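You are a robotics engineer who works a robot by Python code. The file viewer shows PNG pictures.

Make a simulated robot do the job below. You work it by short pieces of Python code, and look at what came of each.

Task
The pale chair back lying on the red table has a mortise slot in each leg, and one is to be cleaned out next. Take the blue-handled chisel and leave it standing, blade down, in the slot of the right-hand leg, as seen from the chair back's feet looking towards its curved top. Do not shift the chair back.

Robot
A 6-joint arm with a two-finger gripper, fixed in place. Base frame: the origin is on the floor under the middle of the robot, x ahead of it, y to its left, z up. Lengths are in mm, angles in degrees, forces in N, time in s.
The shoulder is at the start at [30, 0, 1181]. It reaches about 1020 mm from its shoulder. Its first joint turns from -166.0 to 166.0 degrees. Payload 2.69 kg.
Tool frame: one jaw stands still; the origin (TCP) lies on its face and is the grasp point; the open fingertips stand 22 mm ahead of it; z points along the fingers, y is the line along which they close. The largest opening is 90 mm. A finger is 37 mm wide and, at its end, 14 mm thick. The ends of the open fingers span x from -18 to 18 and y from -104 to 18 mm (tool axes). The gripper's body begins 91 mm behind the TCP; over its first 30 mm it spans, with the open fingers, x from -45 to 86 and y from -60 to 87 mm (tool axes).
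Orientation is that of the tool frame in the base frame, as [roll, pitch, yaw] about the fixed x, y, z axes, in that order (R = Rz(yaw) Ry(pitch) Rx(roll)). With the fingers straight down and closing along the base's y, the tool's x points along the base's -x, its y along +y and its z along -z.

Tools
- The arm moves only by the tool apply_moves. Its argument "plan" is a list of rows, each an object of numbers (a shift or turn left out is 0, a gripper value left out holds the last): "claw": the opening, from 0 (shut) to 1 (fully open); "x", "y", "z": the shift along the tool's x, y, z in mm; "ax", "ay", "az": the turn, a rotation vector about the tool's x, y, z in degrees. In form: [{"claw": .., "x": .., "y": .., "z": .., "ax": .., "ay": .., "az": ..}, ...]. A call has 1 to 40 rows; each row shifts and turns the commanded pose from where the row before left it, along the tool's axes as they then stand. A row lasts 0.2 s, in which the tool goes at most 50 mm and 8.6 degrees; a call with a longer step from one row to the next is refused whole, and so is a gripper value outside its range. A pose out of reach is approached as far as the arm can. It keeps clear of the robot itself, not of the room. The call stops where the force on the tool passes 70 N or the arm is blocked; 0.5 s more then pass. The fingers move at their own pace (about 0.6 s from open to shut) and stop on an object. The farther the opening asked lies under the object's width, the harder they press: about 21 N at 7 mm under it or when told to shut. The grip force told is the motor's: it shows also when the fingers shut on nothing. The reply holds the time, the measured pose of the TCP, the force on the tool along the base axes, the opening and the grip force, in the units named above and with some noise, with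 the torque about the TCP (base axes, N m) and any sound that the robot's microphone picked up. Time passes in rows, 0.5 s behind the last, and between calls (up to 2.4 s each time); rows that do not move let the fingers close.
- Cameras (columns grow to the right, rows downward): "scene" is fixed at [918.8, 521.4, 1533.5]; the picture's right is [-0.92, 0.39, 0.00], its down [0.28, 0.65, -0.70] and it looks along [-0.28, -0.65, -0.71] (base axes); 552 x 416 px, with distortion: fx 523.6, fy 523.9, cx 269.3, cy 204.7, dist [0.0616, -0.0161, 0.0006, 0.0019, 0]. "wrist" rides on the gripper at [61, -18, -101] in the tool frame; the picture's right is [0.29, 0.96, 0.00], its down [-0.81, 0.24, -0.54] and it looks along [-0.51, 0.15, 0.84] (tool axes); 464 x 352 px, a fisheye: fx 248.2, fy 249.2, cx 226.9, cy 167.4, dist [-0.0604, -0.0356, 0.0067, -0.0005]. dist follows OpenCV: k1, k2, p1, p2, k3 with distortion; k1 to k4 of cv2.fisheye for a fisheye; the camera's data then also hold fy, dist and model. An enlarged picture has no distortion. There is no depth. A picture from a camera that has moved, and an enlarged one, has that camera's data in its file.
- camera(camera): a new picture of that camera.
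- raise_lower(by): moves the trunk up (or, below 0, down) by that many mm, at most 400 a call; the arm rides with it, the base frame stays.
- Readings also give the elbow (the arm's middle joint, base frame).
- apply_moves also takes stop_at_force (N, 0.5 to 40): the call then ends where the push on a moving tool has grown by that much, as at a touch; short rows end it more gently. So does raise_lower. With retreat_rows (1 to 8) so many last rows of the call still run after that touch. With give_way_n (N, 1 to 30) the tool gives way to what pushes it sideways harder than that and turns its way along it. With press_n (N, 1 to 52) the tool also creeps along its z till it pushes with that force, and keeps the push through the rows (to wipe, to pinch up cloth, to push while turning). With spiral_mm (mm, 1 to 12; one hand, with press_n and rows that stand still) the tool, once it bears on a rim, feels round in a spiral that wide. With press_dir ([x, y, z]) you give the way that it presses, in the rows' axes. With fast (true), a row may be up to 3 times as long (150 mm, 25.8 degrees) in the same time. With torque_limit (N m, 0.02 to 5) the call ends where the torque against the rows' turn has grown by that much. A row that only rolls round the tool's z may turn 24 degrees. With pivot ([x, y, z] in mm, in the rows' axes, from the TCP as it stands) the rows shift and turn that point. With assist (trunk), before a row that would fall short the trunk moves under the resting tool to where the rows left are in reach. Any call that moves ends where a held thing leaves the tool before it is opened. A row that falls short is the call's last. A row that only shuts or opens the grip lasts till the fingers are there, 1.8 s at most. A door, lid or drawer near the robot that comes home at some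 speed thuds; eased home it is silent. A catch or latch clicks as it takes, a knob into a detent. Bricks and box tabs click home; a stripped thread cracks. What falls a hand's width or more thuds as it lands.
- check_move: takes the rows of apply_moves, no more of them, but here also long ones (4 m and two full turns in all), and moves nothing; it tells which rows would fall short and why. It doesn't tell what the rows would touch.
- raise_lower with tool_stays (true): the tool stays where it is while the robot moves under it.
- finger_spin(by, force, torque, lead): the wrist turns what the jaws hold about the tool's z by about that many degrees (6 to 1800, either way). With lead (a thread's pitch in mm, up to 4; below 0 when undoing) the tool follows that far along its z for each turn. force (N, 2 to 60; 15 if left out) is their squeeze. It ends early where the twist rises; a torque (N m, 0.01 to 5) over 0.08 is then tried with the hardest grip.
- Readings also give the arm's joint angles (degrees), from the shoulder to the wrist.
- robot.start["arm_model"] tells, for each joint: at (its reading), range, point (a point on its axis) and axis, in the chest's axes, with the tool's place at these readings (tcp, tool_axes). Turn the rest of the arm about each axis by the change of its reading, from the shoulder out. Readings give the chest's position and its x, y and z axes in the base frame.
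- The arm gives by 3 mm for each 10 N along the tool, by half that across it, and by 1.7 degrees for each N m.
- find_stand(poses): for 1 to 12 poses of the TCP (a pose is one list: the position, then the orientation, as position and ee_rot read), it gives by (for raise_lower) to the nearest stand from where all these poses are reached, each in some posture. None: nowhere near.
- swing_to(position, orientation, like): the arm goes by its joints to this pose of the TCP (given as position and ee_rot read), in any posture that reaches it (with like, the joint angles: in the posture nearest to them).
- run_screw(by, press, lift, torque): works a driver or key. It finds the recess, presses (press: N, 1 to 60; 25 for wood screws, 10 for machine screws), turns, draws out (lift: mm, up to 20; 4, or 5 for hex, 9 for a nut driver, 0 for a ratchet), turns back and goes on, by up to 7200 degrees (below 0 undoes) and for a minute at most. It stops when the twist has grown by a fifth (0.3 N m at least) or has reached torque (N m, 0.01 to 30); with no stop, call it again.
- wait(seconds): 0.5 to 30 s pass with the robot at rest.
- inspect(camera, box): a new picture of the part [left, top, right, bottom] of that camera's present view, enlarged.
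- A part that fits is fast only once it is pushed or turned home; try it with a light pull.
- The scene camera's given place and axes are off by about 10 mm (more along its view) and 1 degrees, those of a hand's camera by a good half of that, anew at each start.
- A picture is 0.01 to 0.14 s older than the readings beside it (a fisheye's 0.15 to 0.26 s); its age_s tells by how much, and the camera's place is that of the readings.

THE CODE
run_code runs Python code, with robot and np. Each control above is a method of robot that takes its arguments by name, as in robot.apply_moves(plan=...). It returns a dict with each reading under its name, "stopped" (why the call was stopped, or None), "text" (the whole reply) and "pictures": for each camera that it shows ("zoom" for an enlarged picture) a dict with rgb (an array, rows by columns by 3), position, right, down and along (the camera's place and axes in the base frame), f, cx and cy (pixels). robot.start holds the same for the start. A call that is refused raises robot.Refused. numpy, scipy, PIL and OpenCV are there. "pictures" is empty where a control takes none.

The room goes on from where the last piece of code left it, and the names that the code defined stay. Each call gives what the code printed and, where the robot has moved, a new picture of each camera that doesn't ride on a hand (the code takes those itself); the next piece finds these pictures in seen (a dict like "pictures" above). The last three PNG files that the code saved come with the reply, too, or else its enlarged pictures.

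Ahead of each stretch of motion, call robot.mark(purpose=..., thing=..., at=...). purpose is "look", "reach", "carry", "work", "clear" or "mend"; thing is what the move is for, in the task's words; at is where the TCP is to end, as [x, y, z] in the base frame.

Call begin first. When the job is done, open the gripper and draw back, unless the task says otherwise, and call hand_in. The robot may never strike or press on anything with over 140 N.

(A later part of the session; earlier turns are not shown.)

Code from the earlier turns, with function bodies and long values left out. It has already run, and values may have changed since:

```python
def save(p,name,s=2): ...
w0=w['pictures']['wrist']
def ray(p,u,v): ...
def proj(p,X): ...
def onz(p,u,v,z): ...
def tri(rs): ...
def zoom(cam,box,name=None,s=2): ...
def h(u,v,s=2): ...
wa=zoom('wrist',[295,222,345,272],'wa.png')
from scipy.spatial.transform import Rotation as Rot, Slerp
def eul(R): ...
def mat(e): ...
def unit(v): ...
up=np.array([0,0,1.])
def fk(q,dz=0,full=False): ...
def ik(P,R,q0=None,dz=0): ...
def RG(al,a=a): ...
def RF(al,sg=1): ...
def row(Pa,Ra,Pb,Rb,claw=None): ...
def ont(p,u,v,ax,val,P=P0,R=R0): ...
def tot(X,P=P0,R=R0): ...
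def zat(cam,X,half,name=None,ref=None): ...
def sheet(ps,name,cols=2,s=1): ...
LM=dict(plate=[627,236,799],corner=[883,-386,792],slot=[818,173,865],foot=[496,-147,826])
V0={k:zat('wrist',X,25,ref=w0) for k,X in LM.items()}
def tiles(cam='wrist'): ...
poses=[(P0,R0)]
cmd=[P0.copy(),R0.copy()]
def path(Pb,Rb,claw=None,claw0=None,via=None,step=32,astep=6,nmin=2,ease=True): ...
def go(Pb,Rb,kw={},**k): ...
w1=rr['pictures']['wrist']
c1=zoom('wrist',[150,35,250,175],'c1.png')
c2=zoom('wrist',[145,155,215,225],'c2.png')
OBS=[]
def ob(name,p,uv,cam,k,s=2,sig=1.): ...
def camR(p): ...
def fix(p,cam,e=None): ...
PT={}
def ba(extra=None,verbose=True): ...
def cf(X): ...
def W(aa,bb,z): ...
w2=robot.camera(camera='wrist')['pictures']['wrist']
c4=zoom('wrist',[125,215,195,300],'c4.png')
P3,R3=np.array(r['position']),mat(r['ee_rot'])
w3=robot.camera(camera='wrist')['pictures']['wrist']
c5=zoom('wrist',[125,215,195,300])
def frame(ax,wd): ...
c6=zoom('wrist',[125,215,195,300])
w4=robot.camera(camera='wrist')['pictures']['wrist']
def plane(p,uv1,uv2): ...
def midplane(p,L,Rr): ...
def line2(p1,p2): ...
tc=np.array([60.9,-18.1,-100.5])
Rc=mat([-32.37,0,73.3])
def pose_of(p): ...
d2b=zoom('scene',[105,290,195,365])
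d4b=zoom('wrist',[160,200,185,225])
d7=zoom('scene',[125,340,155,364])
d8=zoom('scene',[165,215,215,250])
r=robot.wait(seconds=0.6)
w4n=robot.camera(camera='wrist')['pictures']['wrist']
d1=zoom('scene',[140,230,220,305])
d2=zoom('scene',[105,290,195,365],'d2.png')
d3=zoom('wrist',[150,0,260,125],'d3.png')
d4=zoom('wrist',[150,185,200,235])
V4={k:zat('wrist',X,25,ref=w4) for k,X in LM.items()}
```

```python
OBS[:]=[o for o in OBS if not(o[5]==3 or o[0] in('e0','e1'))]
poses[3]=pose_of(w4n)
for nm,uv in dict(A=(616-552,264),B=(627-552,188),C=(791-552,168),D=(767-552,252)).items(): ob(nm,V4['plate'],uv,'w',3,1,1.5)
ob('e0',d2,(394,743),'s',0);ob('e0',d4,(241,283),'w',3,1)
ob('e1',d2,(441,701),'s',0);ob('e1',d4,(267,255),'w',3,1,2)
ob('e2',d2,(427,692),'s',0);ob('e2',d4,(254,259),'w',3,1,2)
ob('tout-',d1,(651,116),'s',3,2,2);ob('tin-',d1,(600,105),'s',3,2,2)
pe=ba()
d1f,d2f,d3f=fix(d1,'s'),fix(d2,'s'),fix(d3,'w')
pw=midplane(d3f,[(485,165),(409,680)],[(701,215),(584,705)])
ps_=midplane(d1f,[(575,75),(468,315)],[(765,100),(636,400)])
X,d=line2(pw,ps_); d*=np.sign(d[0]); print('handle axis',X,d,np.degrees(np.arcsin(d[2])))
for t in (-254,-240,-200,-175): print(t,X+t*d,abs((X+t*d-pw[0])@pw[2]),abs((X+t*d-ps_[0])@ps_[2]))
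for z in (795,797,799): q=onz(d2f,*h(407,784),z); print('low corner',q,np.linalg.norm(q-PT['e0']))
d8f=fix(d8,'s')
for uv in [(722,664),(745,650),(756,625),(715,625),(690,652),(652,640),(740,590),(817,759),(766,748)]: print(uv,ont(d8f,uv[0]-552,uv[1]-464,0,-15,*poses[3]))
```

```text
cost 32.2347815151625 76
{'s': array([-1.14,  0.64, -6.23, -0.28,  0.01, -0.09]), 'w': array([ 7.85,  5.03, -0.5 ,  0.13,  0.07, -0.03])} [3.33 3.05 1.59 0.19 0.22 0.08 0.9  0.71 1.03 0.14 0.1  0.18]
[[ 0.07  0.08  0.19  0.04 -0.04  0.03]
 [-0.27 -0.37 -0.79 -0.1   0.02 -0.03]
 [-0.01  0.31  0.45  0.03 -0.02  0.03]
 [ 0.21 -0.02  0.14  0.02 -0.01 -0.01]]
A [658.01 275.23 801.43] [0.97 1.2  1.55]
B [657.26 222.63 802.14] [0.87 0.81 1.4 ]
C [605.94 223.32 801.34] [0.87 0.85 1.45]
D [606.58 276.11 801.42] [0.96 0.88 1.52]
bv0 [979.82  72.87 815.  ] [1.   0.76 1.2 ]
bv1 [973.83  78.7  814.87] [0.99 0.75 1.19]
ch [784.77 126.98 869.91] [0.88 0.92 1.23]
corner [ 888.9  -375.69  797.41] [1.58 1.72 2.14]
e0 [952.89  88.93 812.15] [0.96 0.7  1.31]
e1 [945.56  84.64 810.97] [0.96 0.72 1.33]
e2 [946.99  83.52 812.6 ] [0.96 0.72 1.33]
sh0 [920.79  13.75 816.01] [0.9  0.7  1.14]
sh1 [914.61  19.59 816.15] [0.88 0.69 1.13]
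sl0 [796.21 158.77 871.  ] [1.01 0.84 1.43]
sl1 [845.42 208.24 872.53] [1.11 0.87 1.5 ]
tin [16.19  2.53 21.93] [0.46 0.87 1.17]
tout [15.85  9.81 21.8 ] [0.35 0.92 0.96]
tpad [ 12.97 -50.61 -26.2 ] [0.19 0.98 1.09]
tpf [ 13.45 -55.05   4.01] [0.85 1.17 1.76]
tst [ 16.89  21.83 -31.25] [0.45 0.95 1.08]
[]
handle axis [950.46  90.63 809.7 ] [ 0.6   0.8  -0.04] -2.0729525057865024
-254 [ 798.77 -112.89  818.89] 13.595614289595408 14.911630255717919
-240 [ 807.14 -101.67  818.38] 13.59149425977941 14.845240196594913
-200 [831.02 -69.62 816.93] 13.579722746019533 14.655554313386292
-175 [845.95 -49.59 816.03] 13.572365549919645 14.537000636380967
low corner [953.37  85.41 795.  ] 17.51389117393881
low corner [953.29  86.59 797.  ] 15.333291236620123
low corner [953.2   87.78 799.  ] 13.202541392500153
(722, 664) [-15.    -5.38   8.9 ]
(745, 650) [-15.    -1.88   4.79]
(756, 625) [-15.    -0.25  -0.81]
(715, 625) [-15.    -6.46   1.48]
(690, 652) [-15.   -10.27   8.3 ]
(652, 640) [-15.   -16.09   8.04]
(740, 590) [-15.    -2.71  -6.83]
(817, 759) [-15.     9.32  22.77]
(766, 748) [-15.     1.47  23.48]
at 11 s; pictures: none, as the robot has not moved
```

```python
HX,Hd=X.copy(),d.copy()
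a=unit(Hd*[1,1,0]); b=np.cross(up,a); G=HX-195*Hd
Rg=RG(10,a); Pg=G+15.2*b; Pg[2]=824.2
print(Pg,ik(Pg,Rg))
cmd[:]=list(poses[3])
Pa=Pg+[0,0,7]+1.0*b
rows=path(Pa,Rg,claw=0.55,via=[Pg+[0,0,55]+7*b],step=17)
print(robot.check_move(plan=rows+[row(Pa,Rg,Pg-[0,0,3],Rg)])['text'])
robot.mark(purpose='mend',thing='blue-handled chisel',at=Pg.tolist())
r=go(Pa,Rg,claw=0.55,via=[Pg+[0,0,55]+7*b],step=17)
w5=robot.camera(camera='wrist')['pictures']['wrist']; save(w5,'w5.png')
P,R=pose_of(w5); print(P-Pa,R.T@(G-P),R.T@Hd)
```

```text
[821.82 -56.53 824.2 ] (array([  6.66,  89.45,   0.  ,  19.76,   9.47,  66.02, -63.45]), 0.0)
every row is in reach
8 time_s: 12.6
position: [823.5, -57.6, 830.7]
ee_rot: [-179.9, 9.9, -126.9]
force: [-0.3, 0.1, 0.4]
ft_torque: [0.01, 0.0, 0.0]
width: 49.6
gripper_force: 0.1
joint angles: [6.7, 85.1, 0.0, 27.1, 9.7, 62.9, -64.1]
elbow: [432.5, -48.3, 1176.6]
joints allow a turn about the tool's z of: [230.0, -100.0]
trunk travel left (down, up): [-249.0, 291.0]
chest position: [5.4, -0.7, 1180.4]
chest axes: [[1.0, 0.0, -0.0046], [0.0, 1.0, 0.0005], [0.0046, -0.0005, 1.0]]
[ 1.92 -1.99  0.9 ] [  2.24 -13.47  15.19] [-0.98  0.    0.21]
at 13 s; pictures: scene, w5.png
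```

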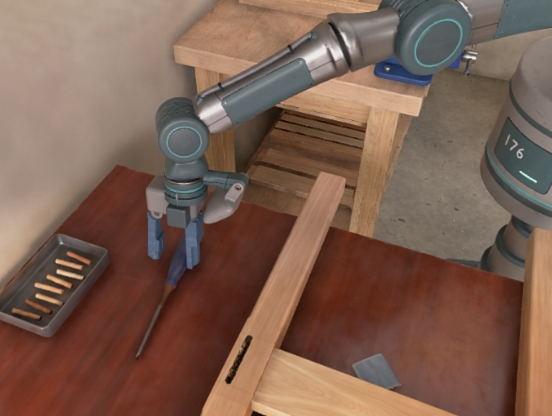

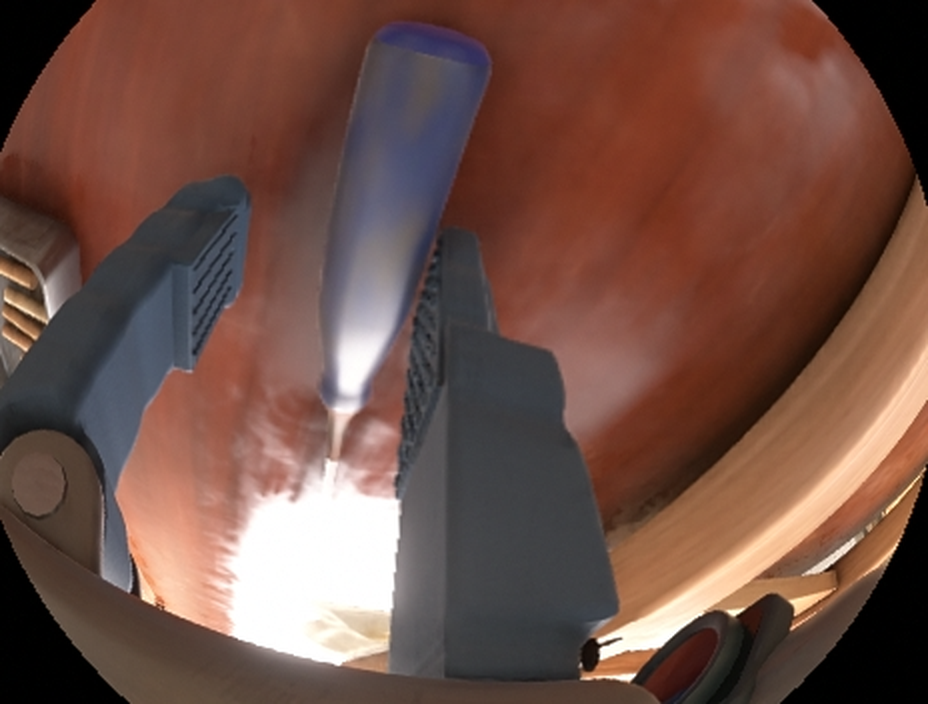

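```python
def wrow(dw,R,**k):
    d=R.T@np.array(dw,float); return dict(x=float(d[0]),y=float(d[1]),z=float(d[2]),**k)
rows=[wrow([0,0,-3]+0.7*b,Rg),wrow([0,0,-2]+0.3*b,Rg)]+[wrow([0,0,-1],Rg) for i in range(8)]
r=robot.apply_moves(plan=rows,stop_at_force=2.5); print(r['text'])
w5=robot.camera(camera='wrist')['pictures']['wrist']; save(w5,'w5.png')
P,R=pose_of(w5); print(P,R.T@(G-P),R.T@Hd)
zg5=zat('scene',P+R@[0,-25,0],45,'zg5.png')
```

```text
time_s: 14.4
position: [822.9, -56.6, 823.5]
ee_rot: [-179.9, 9.9, -126.9]
force: [-0.7, 0.1, 0.2]
ft_torque: [0.03, 0.02, -0.03]
width: 49.6
gripper_force: 0.1
joint angles: [6.6, 85.9, 0.0, 26.6, 9.7, 62.5, -64.0]
elbow: [435.7, -46.1, 1170.5]
joints allow a turn about the tool's z of: [230.0, -110.0]
trunk travel left (down, up): [-249.0, 291.0]
chest position: [5.4, -0.6, 1180.3]
chest axes: [[1.0, 0.0, -0.0046], [0.0, 1.0, 0.0004], [0.0046, -0.0004, 1.0]]
stopped in row 7: the force on the tool changed by as much as was asked; the commanded pose now lies on the row's line, as far along as the tool got
[822.04 -54.89 824.58] [  2.75 -16.01   7.45] [-0.98  0.    0.21]
at 14 s; pictures: scene, w5.png, zg5.png
```

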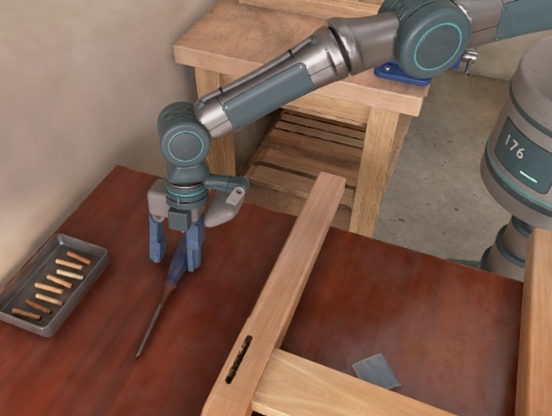

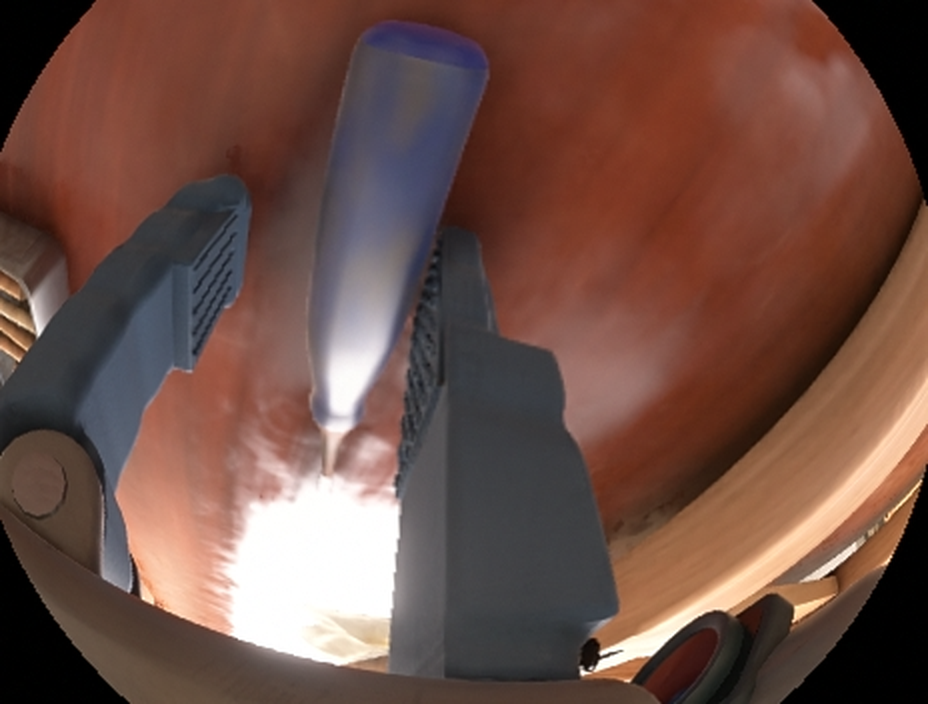

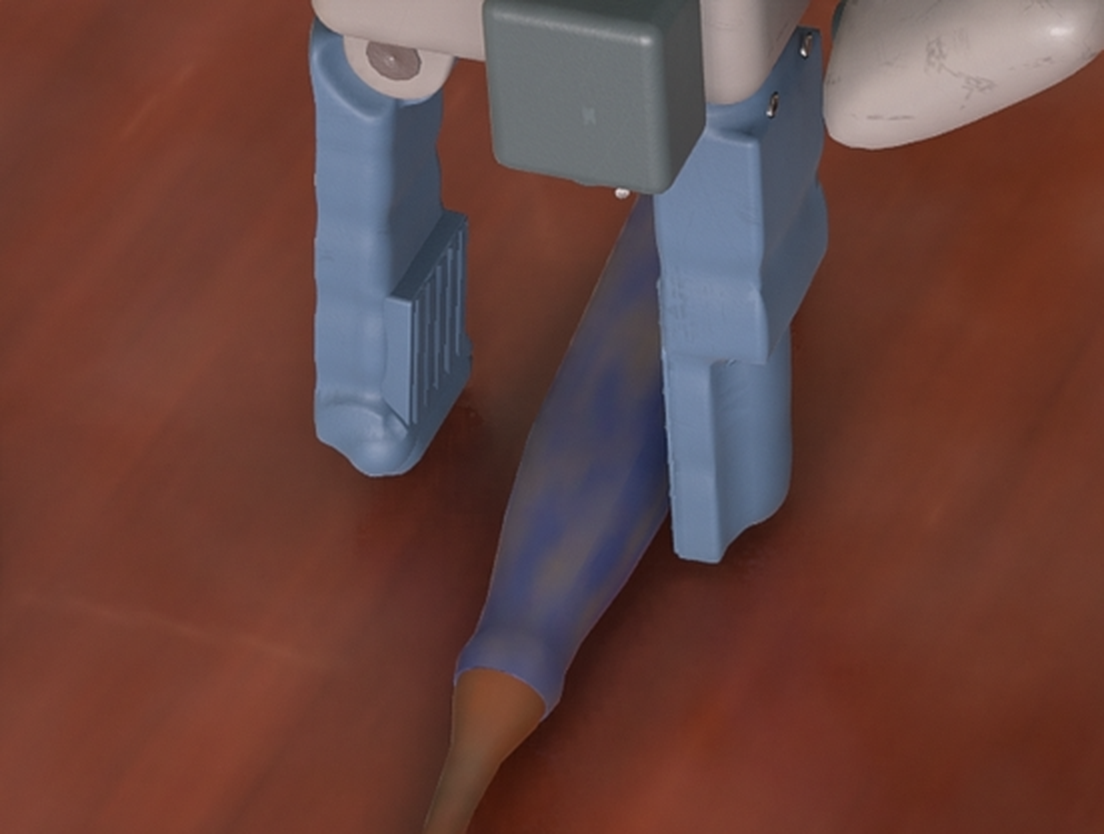

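```python
r=robot.apply_moves(plan=[dict(y=-0.9,claw=0.44),dict(y=-0.7,z=0.2,claw=0.34),dict(claw=0.26),dict(claw=0.0),dict(claw=0.0),dict(claw=0.0)]); print(r['text'])
w6=robot.camera(camera='wrist')['pictures']['wrist']
P,R=pose_of(w6); print(P,R.T@(G-P),R.T@Hd)
g1=zoom('wrist',[110,10,270,230],'g1.png')
g2=zoom('wrist',[125,215,195,300],'g2.png')
zg6=zoom('scene',[110,230,230,370],'zg6.png')
```

```text
time_s: 17.2
position: [822.9, -57.0, 823.6]
ee_rot: [-179.9, 9.8, -126.8]
force: [0.0, 0.2, 0.5]
mean force: [0.25, 0.08, 0.2]
ft_torque: [0.02, -0.03, -0.01]
width: 25.7
gripper_force: 20.3
joint angles: [6.7, 86.0, 0.0, 26.4, 9.7, 62.7, -64.0]
elbow: [432.0, -47.7, 1167.2]
joints allow a turn about the tool's z of: [230.0, -100.0]
trunk travel left (down, up): [-249.0, 291.0]
chest position: [5.3, -0.7, 1180.3]
chest axes: [[1.0, 0.0, -0.0045], [0.0, 1.0, 0.0005], [0.0045, -0.0005, 1.0]]
[822.08 -55.35 824.61] [  2.43 -15.7    7.55] [-0.98  0.    0.21]
at 17 s; pictures: scene, g1.png, g2.png, zg6.png
```

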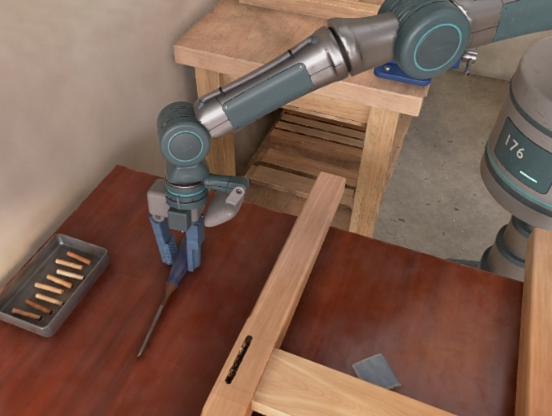

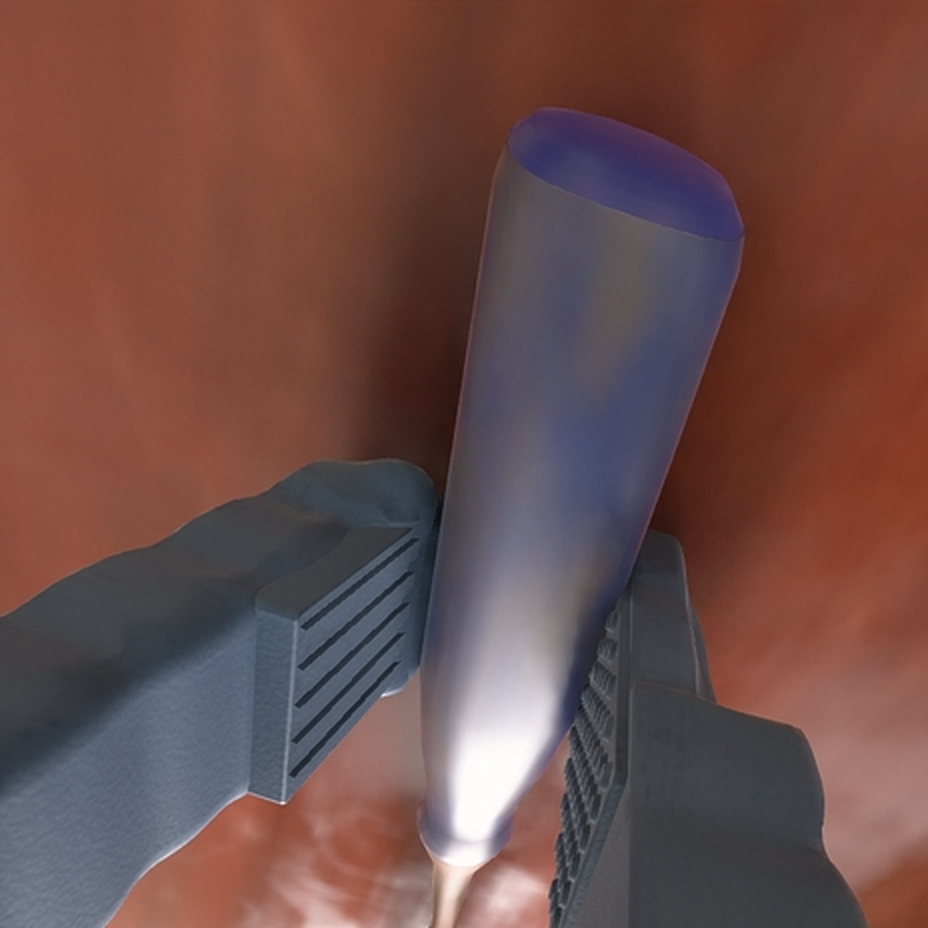

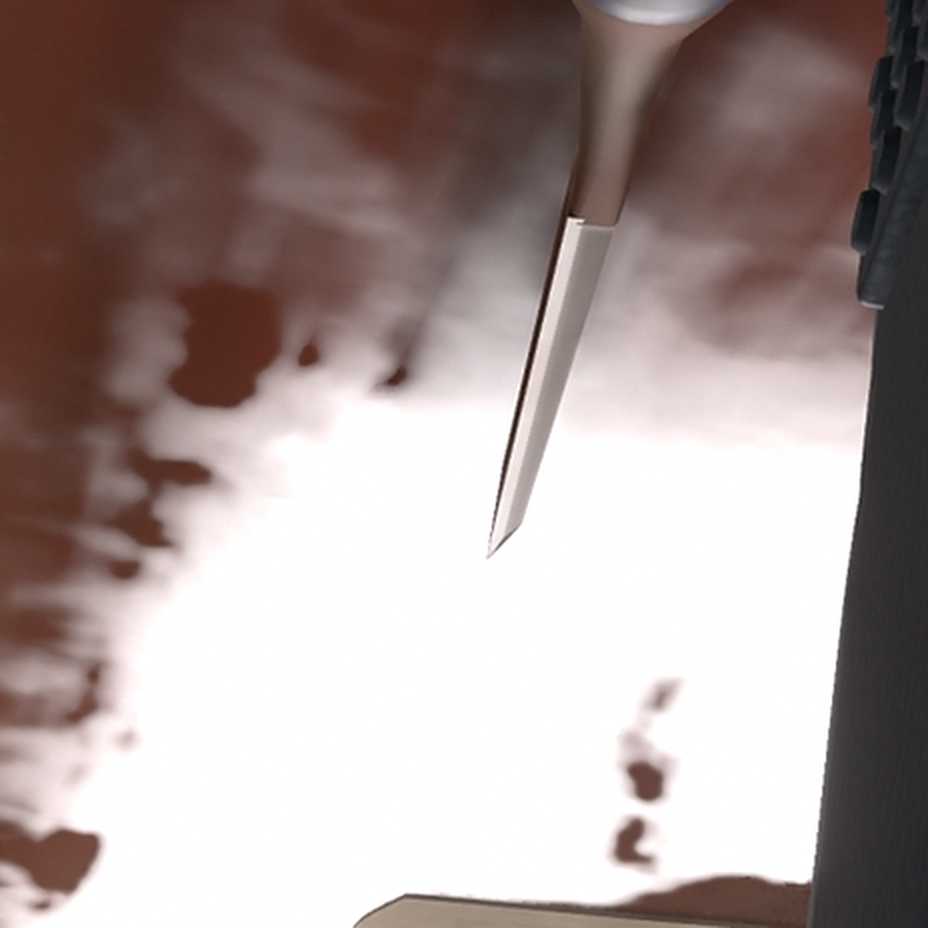

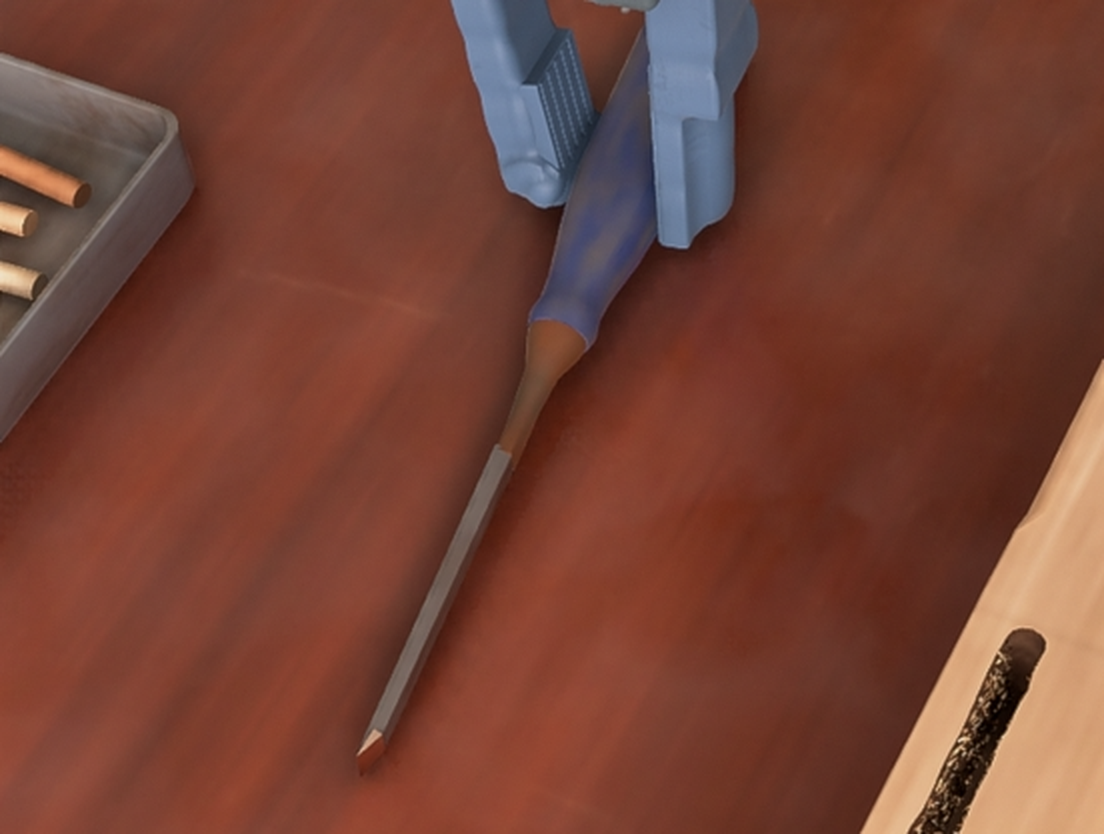

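```python
cmd[:]=[np.array([823,-56.8,824.]),Rg.copy()]
robot.mark(purpose='carry',thing='blue-handled chisel',at=[830,215,1040])
r=go(cmd[0]+[-2,2,20],Rg,step=8)
r=robot.wait(seconds=0.5); print(r['text'])
g1b=zoom('wrist',[110,10,270,230]); g2b=zoom('wrist',[125,215,195,300])
sheet([g1,g1b,g2,g2b],'gg.png')
```

```text
4 time_s: 18.9
position: [819.5, -55.4, 844.9]
ee_rot: [180.0, 9.8, -126.8]
force: [0.2, -0.2, -1.4]
ft_torque: [-0.01, 0.04, 0.01]
width: 25.7
gripper_force: 20.4
joint angles: [6.6, 81.9, 0.0, 31.9, 9.8, 61.4, -64.2]
elbow: [433.0, -45.8, 1197.5]
joints allow a turn about the tool's z of: [230.0, -100.0]
trunk travel left (down, up): [-249.0, 291.0]
chest position: [4.7, -0.3, 1180.2]
chest axes: [[1.0, 0.0, -0.0048], [0.0, 1.0, 0.0005], [0.0048, -0.0005, 1.0]]
time_s: 19.4
position: [819.6, -55.4, 844.9]
ee_rot: [180.0, 9.8, -126.8]
force: [0.4, 0.0, -0.8]
mean force: [0.2, 0.14, -1.78]
ft_torque: [-0.04, 0.01, 0.03]
width: 25.7
gripper_force: 20.5
joint angles: [6.6, 81.9, 0.0, 31.9, 9.8, 61.3, -64.2]
elbow: [433.0, -45.8, 1197.5]
trunk travel left (down, up): [-249.0, 291.0]
chest position: [4.7, -0.3, 1180.2]
chest axes: [[1.0, 0.0, -0.0048], [0.0, 1.0, 0.0005], [0.0048, -0.0005, 1.0]]
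at 19 s; pictures: scene, gg.png
```

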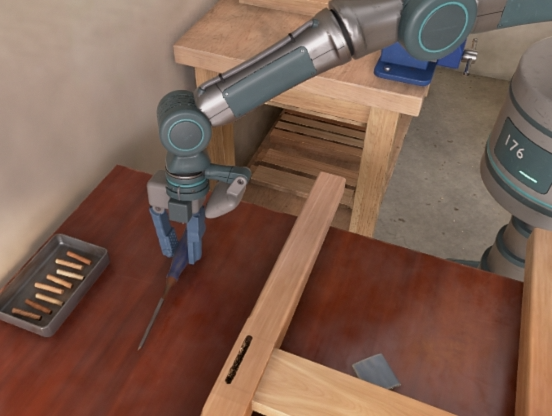

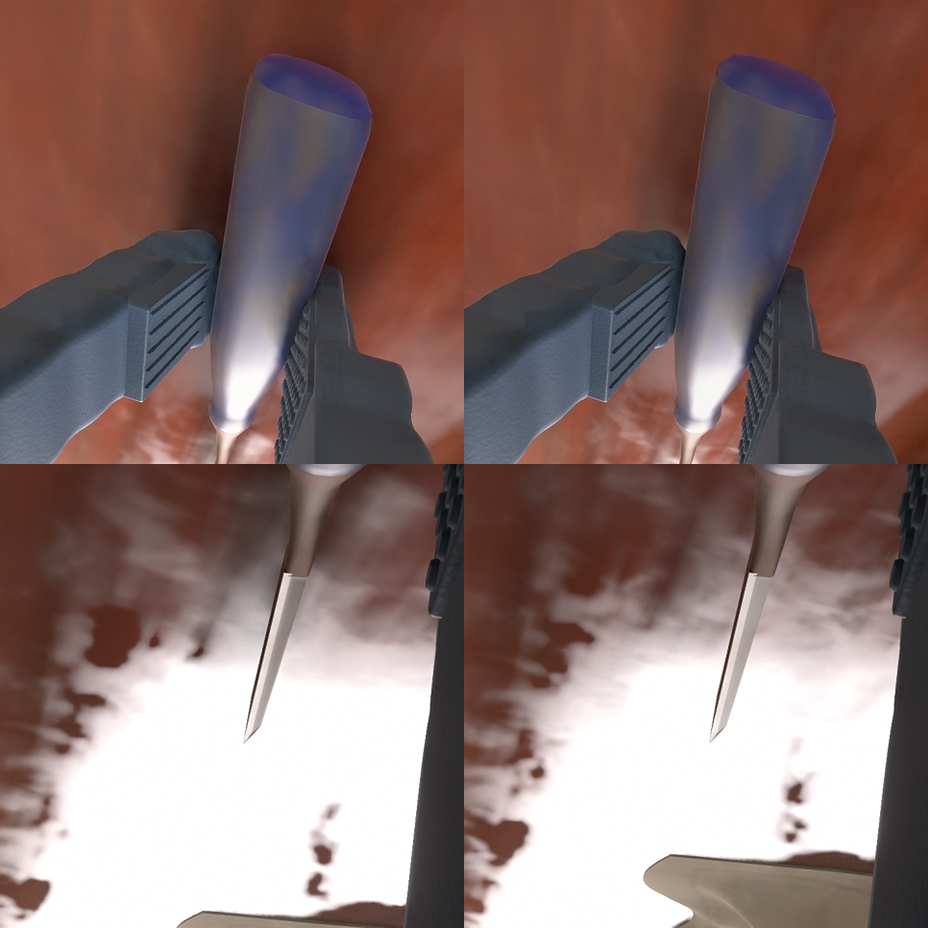

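```python
P,R=pose_of(w6)
X,e=tri([ray(fix(g2,'w'),*h(487,559)),ray(fix(zg6,'s'),*h(357,757))]); E0=R.T@(X-P); print(X,E0,e)
X2=onz(fix(zg6,'s'),*h(361,776),X[2]-12); E1=R.T@(X2-P); print(X2,E1)
X3,e=tri([ray(fix(g2,'w'),*h(569,216)),ray(fix(zg6,'s'),*h(496,445))]); S0=R.T@(X3-P); print(S0,e,unit(E0-S0))
tipT=(E0+E1)/2; axT=unit(R.T@Hd); wdT=unit(E1-E0); print(tipT,axT,wdT)
s=unit((PT['sl1']-PT['sl0'])*[1,1,0]); n=np.array([s[1],-s[0],0])
Rf=frame(-up,s)@frame(axT,wdT).T
ST=PT['sl0']+8*s
Pf=ST+[0,0,30]-Rf@tipT; print(Pf,eul(Rf))
cmd[:]=[np.array([820.3,-55.1,844.5]),Rg.copy()]
via=[[800,-55,1010],[790,60,1120]]
rows=path(Pf,Rf,via=via,step=30,astep=5.5)
print(len(rows),robot.check_move(plan=rows)['text'])
p,Rr=cmd; q=np.array(r['joint angles'])
for w_ in rows:
    p=p+Rr@[w_['x'],w_['y'],w_['z']]; Rr=Rr@Rot.from_rotvec([w_['ax'],w_['ay'],w_['az']],degrees=True).as_matrix()
    q,e=ik(p,Rr,q); print(p.round(),(p+Rr@tipT).round(),q.round(),e)
```

```text
[951.06  90.53 812.91] [-189.09  -15.94   45.24] [0.1, 0.1]
[951.76  88.98 800.91] [-186.19  -17.42   56.91]
[-98.4 -15.1  25.5] [0.3, 0.3] [-0.98 -0.01  0.21]
[-187.64  -16.68   51.08] [-0.98  0.    0.21] [ 0.24 -0.12  0.96]
[ 803.93  144.48 1095.14] [-179.56  -77.92   37.68]
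40 would fall short: row 21, 22, 23, 24, 25, 26, 27, 28, 29, 35, 37 (row 21: joint 4 at its end (1 is at the shoulder); short by 6.0 mm and 3.0 degrees; another posture of the arm reaches the last pose; with assist the robot looks for a place from which the rows are in reach)
[820. -55. 849.] [946.  93. 831.] [  6.  82.   0.  31.   9.  61. -65.] 0.0
[819. -55. 855.] [942.  96. 837.] [  6.  80.   0.  35.   9.  59. -66.] 0.0
[818. -55. 862.] [937.  99. 843.] [  6.  78.   0.  39.   8.  56. -68.] 0.0
[817. -54. 869.] [931. 103. 850.] [  6.  75.   0.  43.   7.  53. -69.] 0.0
[816. -54. 878.] [925. 107. 857.] [  5.  73.   0.  47.   6.  50. -71.] 0.0
[815. -53. 887.] [918. 112. 865.] [  5.  71.   0.  50.   5.  47. -73.] 0.0
[814. -51. 897.] [910. 117. 872.] [  4.  68.   0.  54.   4.  44. -74.] 0.0
[813. -49. 907.] [901. 122. 880.] [  4.  66.   0.  58.   2.  40. -76.] 0.0
[812. -47. 918.] [892. 128. 888.] [  4.  63.   0.  62.   1.  37. -78.] 0.0
[810. -44. 929.] [882. 134. 896.] [  3.  61.   0.  65.  -1.  33. -80.] 0.0
[809. -41. 941.] [872. 140. 903.] [  3.  59.   0.  69.  -3.  30. -81.] 0.0
[808. -37. 953.] [861. 145. 910.] [  2.  56.   0.  72.  -6.  26. -83.] 0.0
[806. -33. 964.] [851. 151. 916.] [  1.  54.   0.  76.  -9.  22. -83.] 0.0
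[805. -28. 976.] [840. 156. 921.] [  1.  52.   0.  79. -12.  18. -84.] 0.0
[804. -22. 988.] [829. 161. 926.] [  0.  50.   0.  82. -18.  14. -83.] 0.0
[ 803.  -16. 1000.] [818. 165. 930.] [ -0.  49.   0.  85. -26.  10. -79.] 0.0
[ 802.  -10. 1011.] [808. 169. 933.] [ -1.  47.   0.  88. -42.   6. -67.] 0.0
[ 801.   -2. 1021.] [799. 173. 935.] [ -1.  46.   0.  90. -83.   4. -30.] 0.0
[ 800.    5. 1032.] [790. 175. 937.] [  -1.   45.    0.   92. -139.    5.   22.] 0.0
[ 799.   13. 1041.] [782. 177. 937.] [  -2.   44.    0.   94. -164.    8.   41.] 0.0
[ 799.   21. 1050.] [775. 179. 937.] [  -3.   43.    0.   96. -164.   11.   37.] 8.3
[ 798.   30. 1058.] [769. 180. 937.] [  -4.   42.    0.   97. -164.   14.   33.] 17.1
[ 798.   38. 1066.] [765. 180. 935.] [  -5.   42.    0.   98. -164.   17.   29.] 26.4
[ 798.   47. 1072.] [762. 180. 934.] [  -6.   41.    0.   98. -164.   19.   26.] 36.1
[ 797.   56. 1078.] [760. 179. 932.] [  -7.   41.    0.   99. -164.   21.   22.] 46.1
[ 797.   64. 1083.] [759. 178. 930.] [  -8.   41.    0.   99. -164.   23.   18.] 56.3
[ 798.   73. 1087.] [759. 177. 927.] [  -9.   41.    0.  100. -164.   25.   14.] 66.5
[ 798.   81. 1091.] [760. 176. 925.] [ -10.   41.    0.  100. -164.   26.   11.] 76.7
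[ 798.   89. 1094.] [762. 174. 922.] [ -11.   41.    0.  100. -164.   28.    7.] 86.8
[ 799.   96. 1096.] [765. 173. 920.] [ -12.   41.    0.  100. -164.   28.    4.] 96.6
[ 799.  103. 1097.] [768. 171. 917.] [ -13.   41.    0.   99. -164.   29.    1.] 106.1
[ 800.  110. 1098.] [772. 170. 915.] [ -13.   41.    0.   99. -164.   30.   -2.] 115.2
[ 800.  116. 1099.] [776. 169. 912.] [ -14.   41.    0.   99. -164.   30.   -5.] 123.8
[ 801.  122. 1099.] [780. 168. 910.] [ -15.   42.    0.   99. -164.   30.   -8.] 131.8
[ 801.  127. 1098.] [784. 167. 908.] [ -15.   42.    0.   98. -164.   30.  -10.] 139.2
[ 802.  131. 1098.] [788. 166. 906.] [ -15.   42.    0.   98. -164.   30.  -13.] 145.9
[ 803.  135. 1097.] [792. 166. 905.] [ -16.   42.    0.   97. -164.   30.  -15.] 151.9
[ 803.  139. 1097.] [796. 165. 903.] [ -16.   42.    0.   97. -164.   29.  -17.] 157.2
[ 804.  142. 1096.] [799. 165. 902.] [ -16.   43.    0.   97. -164.   29.  -18.] 161.7
[ 804.  144. 1095.] [802. 164. 901.] [ -17.   43.    0.   96. -164.   29.  -20.] 165.4
at 19 s; pictures: scene
```

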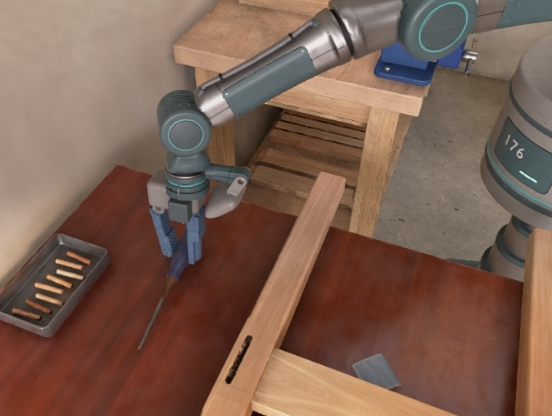

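```python
qs,_=ik(*cmd,r['joint angles'])
for seed in ([-10,45,0,85,130,40,-170],[-10,45,0,85,130,40,100],[-10,45,0,85,-50,-40,-100]):
    print(ik(Pf,Rf,seed), ik(Pf-[0,0,75],Rf,seed))
qf,_=ik(Pf,Rf,[-10,45,0,85,-50,-40,-100])
def jpath(qs,qf,N,lift=0):
    ps=[tuple(cmd)]; q=qs
    for t in np.linspace(0,1,N+1)[1:]:
        u=0.45*t+0.55*(1-np.cos(np.pi*t))/2
        p,Rr=fk(qs+(qf-qs)*u); p=p+[0,0,lift*np.sin(np.pi*u**0.8)]; ps.append((p,Rr))
    return ps
ps=jpath(qs,qf,28,25); rows=[row(*ps[i],*ps[i+1]) for i in range(len(ps)-1)]
print(robot.check_move(plan=rows)['text']); q=qs
for (p,Rr),w_ in zip(ps[1:],rows):
    q,e=ik(p,Rr,q); t_=p+Rr@tipT; print(p.round(),t_.round(),round((t_-ST)@n),q.round(),e,round(np.linalg.norm([w_['ax'],w_['ay'],w_['az']]),1))
```

```text
(array([  -0.08,   48.82,    0.  ,   93.57,  -51.3 ,  -50.53, -150.77]), 0.0) (array([  -0.08,   56.93,    0.  ,   91.51,  -47.76,  -54.46, -156.58]), 0.0)
(array([ -0.08,  48.82,   0.  ,  93.59, 128.72,  50.52,  29.2 ]), 0.0) (array([ -0.08,  56.94,   0.  ,  91.53, 132.25,  54.46,  23.4 ]), 0.0)
(array([  -0.08,   48.82,    0.  ,   93.57,  -51.3 ,  -50.53, -150.77]), 0.0) (array([  -0.08,   56.93,    0.  ,   91.51,  -47.76,  -54.46, -156.58]), 0.0)
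every row is in reach
[825. -59. 849.] [950.  90. 831.] 157 [  6.  84.   0.  28.   9.  62. -65.] 0.0 2.7
[830. -63. 853.] [950.  90. 834.] 158 [  6.  83.   0.  30.   7.  60. -67.] 0.0 3.3
[836. -67. 858.] [950.  90. 837.] 157 [  6.  81.   0.  32.   6.  57. -69.] 0.0 3.9
[843. -71. 863.] [949.  91. 841.] 157 [  6.  80.   0.  34.   4.  54. -72.] 0.0 4.4
[850. -76. 870.] [948.  91. 844.] 155 [  6.  79.   0.  36.   2.  50. -74.] 0.0 5.0
[858. -80. 878.] [945.  92. 847.] 153 [  6.  77.   0.  38.   0.  47. -77.] 0.0 5.5
[866. -83. 887.] [942.  93. 850.] 150 [  5.  76.   0.  41.  -2.  43. -81.] 0.0 6.1
[875. -86. 897.] [938.  94. 852.] 146 [  5.  74.   0.  43.  -4.  38. -84.] 0.0 6.6
[883. -87. 908.] [932.  94. 854.] 142 [  5.  73.   0.  46.  -7.  34. -88.] 0.0 7.0
[891. -86. 920.] [926.  95. 856.] 137 [  4.  71.   0.  49.  -9.  29. -92.] 0.0 7.4
[898. -83. 933.] [919.  96. 857.] 131 [  4.  69.   0.  52. -12.  24. -96.] 0.0 7.7
[904. -78. 946.] [911.  96. 858.] 125 [   4.   68.    0.   55.  -14.   19. -100.] 0.0 8.0
[910. -70. 959.] [903.  97. 858.] 119 [   4.   66.    0.   58.  -16.   14. -105.] 0.0 8.2
[913. -60. 973.] [894.  97. 859.] 113 [   3.   65.    0.   61.  -17.    8. -111.] 0.0 8.3
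[915. -48. 986.] [886.  98. 859.] 106 [   3.   63.    0.   64.  -11.    3. -124.] 0.0 8.3
[915. -33. 999.] [878.  99. 860.] 100 [   3.   61.    0.   67.  -41.   -3. -100.] 0.0 8.2
[ 913.  -17. 1011.] [870. 101. 862.] 93 [   2.   60.    0.   70.  -34.   -8. -114.] 0.0 8.1
[ 908.    0. 1023.] [863. 104. 863.] 86 [   2.   58.    0.   73.  -35.  -13. -120.] 0.0 7.8
[ 902.   18. 1033.] [856. 107. 866.] 78 [   2.   57.    0.   76.  -37.  -18. -125.] 0.0 7.5
[ 893.   36. 1043.] [849. 112. 869.] 70 [   1.   56.    0.   78.  -39.  -23. -129.] 0.0 7.1
[ 883.   54. 1052.] [842. 117. 872.] 62 [   1.   55.    0.   81.  -41.  -28. -133.] 0.0 6.7
[ 872.   71. 1061.] [836. 124. 876.] 53 [   1.   54.    0.   83.  -43.  -32. -136.] 0.0 6.2
[ 860.   87. 1068.] [829. 131. 881.] 43 [   1.   52.    0.   85.  -44.  -36. -139.] 0.0 5.7
[ 848.  102. 1075.] [823. 138. 885.] 34 [   1.   52.    0.   88.  -46.  -40. -142.] 0.0 5.2
[ 836.  115. 1081.] [817. 145. 889.] 25 [   0.   51.    0.   89.  -48.  -43. -145.] 0.0 4.6
[ 824.  127. 1087.] [812. 152. 894.] 16 [   0.   50.    0.   91.  -49.  -46. -147.] 0.0 4.0
[ 813.  136. 1091.] [806. 159. 897.] 7 [   0.   49.    0.   92.  -50.  -48. -149.] 0.0 3.5
[ 804.  144. 1095.] [802. 164. 901.] 0 [  -0.   49.    0.   94.  -51.  -51. -151.] 0.0 2.9
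at 19 s; pictures: scene
```

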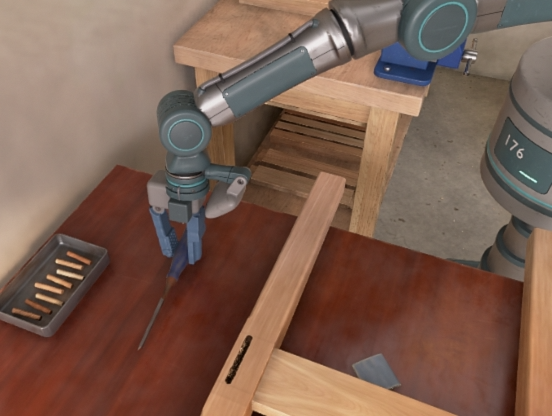

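```python
def jpath(qs,qf,N,bump):
    ps=[tuple(cmd)]
    for t in np.linspace(0,1,N+1)[1:]:
        u=0.45*t+0.55*(1-np.cos(np.pi*t))/2
        ps.append(fk(qs+(qf-qs)*u+np.array(bump)*np.sin(np.pi*u**0.85)))
    return ps
def show(ps):
    rows=[row(*ps[i],*ps[i+1]) for i in range(len(ps)-1)]
    print(robot.check_move(plan=rows)['text']); q=qs
    for i,((p,Rr),w_) in enumerate(zip(ps[1:],rows)):
        q,e=ik(p,Rr,q); t_=p+Rr@tipT
        if i%2: print(p.round(),t_.round(),round((t_-ST)@n),q.round(),e,round(np.linalg.norm([w_['ax'],w_['ay'],w_['az']]),1),round(np.linalg.norm([w_['x'],w_['y'],w_['z']])))
    return rows
qB,_=ik(Pf,Rf,[-10,45,0,85,130,40,100])
rowsB=show(jpath(qs,qB,24,[3,-9,0,6,0,-12,0]))
rowsA=show(jpath(qs,qf,30,[0,-6,0,4,0,0,0]))
```

```text
every row is in reach
[833. -43. 871.] [980.  85. 872.] 182 [  7.  81.   0.  31.  15.  61. -59.] 0.0 5.1 17
[843. -25. 904.] [1010.   74.  924.] 211 [  7.  77.   0.  37.  23.  57. -53.] 0.0 6.8 20
[851.  -3. 942.] [1035.   53.  975.] 244 [  7.  72.   0.  44.  33.  53. -46.] 0.0 8.4 23
[854.  21. 981.] [1046.   23. 1012.] 273 [  7.  66.   0.  51.  44.  50. -37.] 0.0 9.7 23
[ 851.   46. 1015.] [1040.   -6. 1023.] 289 [  7.  62.   0.  59.  56.  47. -27.] 0.0 10.6 21
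[ 845.   71. 1043.] [1014.  -20. 1008.] 281 [  6.  58.   0.  66.  69.  45. -17.] 0.0 11.1 18
[ 836.   95. 1063.] [974. -12. 976.] 246 [ 5. 55.  0. 73. 82. 45. -7.] 0.0 11.0 16
[ 827.  116. 1077.] [927.  18. 941.] 192 [ 4. 53.  0. 79. 94. 46.  2.] 0.0 10.5 12
[ 819.  131. 1086.] [882.  60. 916.] 131 [  3.  51.   0.  84. 106.  47.  11.] 0.0 9.4 9
[ 813.  140. 1091.] [845. 103. 903.] 74 [  2.  50.   0.  88. 115.  48.  19.] 0.0 7.8 5
[ 808.  144. 1094.] [819. 139. 899.] 30 [  1.  49.   0.  91. 123.  50.  25.] 0.0 6.1 3
[ 804.  144. 1095.] [802. 164. 901.] 0 [ -0.  49.   0.  94. 129.  51.  29.] 0.0 4.2 2
every row is in reach
[831. -62. 857.] [952.  90. 839.] 159 [  6.  82.   0.  30.   7.  60. -67.] 0.0 3.1 9
[845. -71. 873.] [953.  90. 852.] 160 [  6.  80.   0.  34.   5.  54. -71.] 0.0 4.1 11
[859. -79. 892.] [951.  91. 864.] 158 [  6.  76.   0.  38.   1.  48. -76.] 0.0 5.1 13
[874. -85. 915.] [945.  93. 876.] 152 [  5.  73.   0.  44.  -3.  40. -82.] 0.0 6.0 14
[888. -87. 940.] [935.  94. 884.] 144 [  5.  69.   0.  49.  -8.  31. -89.] 0.0 6.7 15
[900. -82. 967.] [920.  96. 889.] 133 [  4.  66.   0.  55. -13.  22. -96.] 0.0 7.3 15
[908. -69. 993.] [904.  97. 890.] 120 [   4.   62.    0.   61.  -18.   12. -103.] 0.0 7.6 15
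[ 911.  -48. 1016.] [887.  98. 889.] 107 [   3.   60.    0.   67.  -24.    2. -111.] 0.0 7.7 16
[ 908.  -20. 1036.] [871. 101. 887.] 94 [   2.   57.    0.   72.  -29.   -8. -119.] 0.0 7.5 18
[ 898.   12. 1052.] [856. 106. 886.] 80 [   2.   55.    0.   77.  -34.  -18. -126.] 0.0 7.0 19
[ 883.   46. 1065.] [843. 115. 887.] 65 [   1.   53.    0.   82.  -38.  -26. -132.] 0.0 6.4 20
[ 863.   78. 1075.] [832. 127. 889.] 48 [   1.   52.    0.   86.  -43.  -34. -138.] 0.0 5.5 19
[ 842.  106. 1083.] [820. 140. 892.] 30 [   0.   50.    0.   89.  -46.  -41. -143.] 0.0 4.6 18
[ 821.  128. 1090.] [810. 153. 897.] 14 [   0.   50.    0.   92.  -49.  -46. -148.] 0.0 3.6 15
[ 804.  144. 1095.] [802. 164. 901.] 0 [  -0.   49.    0.   94.  -51.  -51. -151.] 0.0 2.6 11
at 19 s; pictures: scene
```

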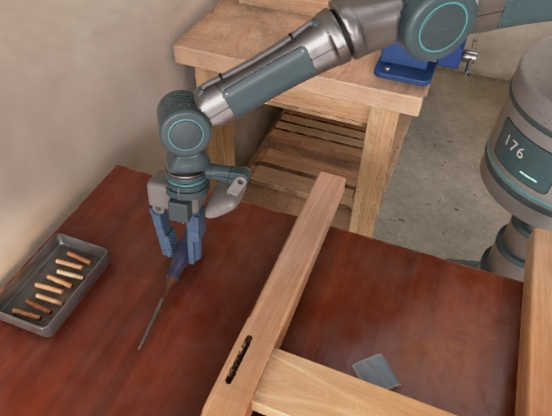

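```python
ps=jpath(qs,qf,30,[0,-8,0,5,0,0,0]); rows=[row(*ps[i],*ps[i+1]) for i in range(len(ps)-1)]
c=robot.check_move(plan=rows)['text']; print(c)
assert c.startswith('every')
robot.mark(purpose='carry',thing='blue-handled chisel',at=(Pf-[0,0,65]).tolist())
r=robot.apply_moves(plan=rows); print(r['text'])
cmd[:]=[Pf.copy(),Rf.copy()]
r=robot.wait(seconds=0.5); print(r['position'],r['ee_rot'],r['mean force'],Pf,eul(Rf))
w7=robot.camera(camera='wrist')['pictures']['wrist']; save(w7,'w7.png')
k1=zoom('wrist',[125,215,195,300],'k1.png')
k2=zoom('scene',[195,290,290,390],'k2.png')
```

```text
every row is in reach
time_s: 26.5
position: [804.5, 145.4, 1093.5]
ee_rot: [-178.5, -78.1, 36.7]
force: [-0.3, -0.1, -1.4]
ft_torque: [0.0, 0.01, -0.01]
width: 25.7
gripper_force: 20.1
joint angles: [-0.2, 48.4, 0.0, 94.5, -50.6, -51.1, -151.4]
elbow: [361.0, -1.1, 1416.2]
joints allow a turn about the tool's z of: [320.0, -20.0]
trunk travel left (down, up): [-249.0, 291.0]
chest position: [4.9, -0.3, 1179.8]
chest axes: [[1.0, 0.0, -0.0041], [0.0, 1.0, -0.0002], [0.0041, 0.0002, 1.0]]
[804.2, 145.0, 1093.9] [-178.5, -78.1, 36.7] [-0.34, -0.16, -1.33] [ 803.93  144.48 1095.14] [-179.56  -77.92   37.68]
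at 27 s; pictures: scene, w7.png, k1.png, k2.png
```

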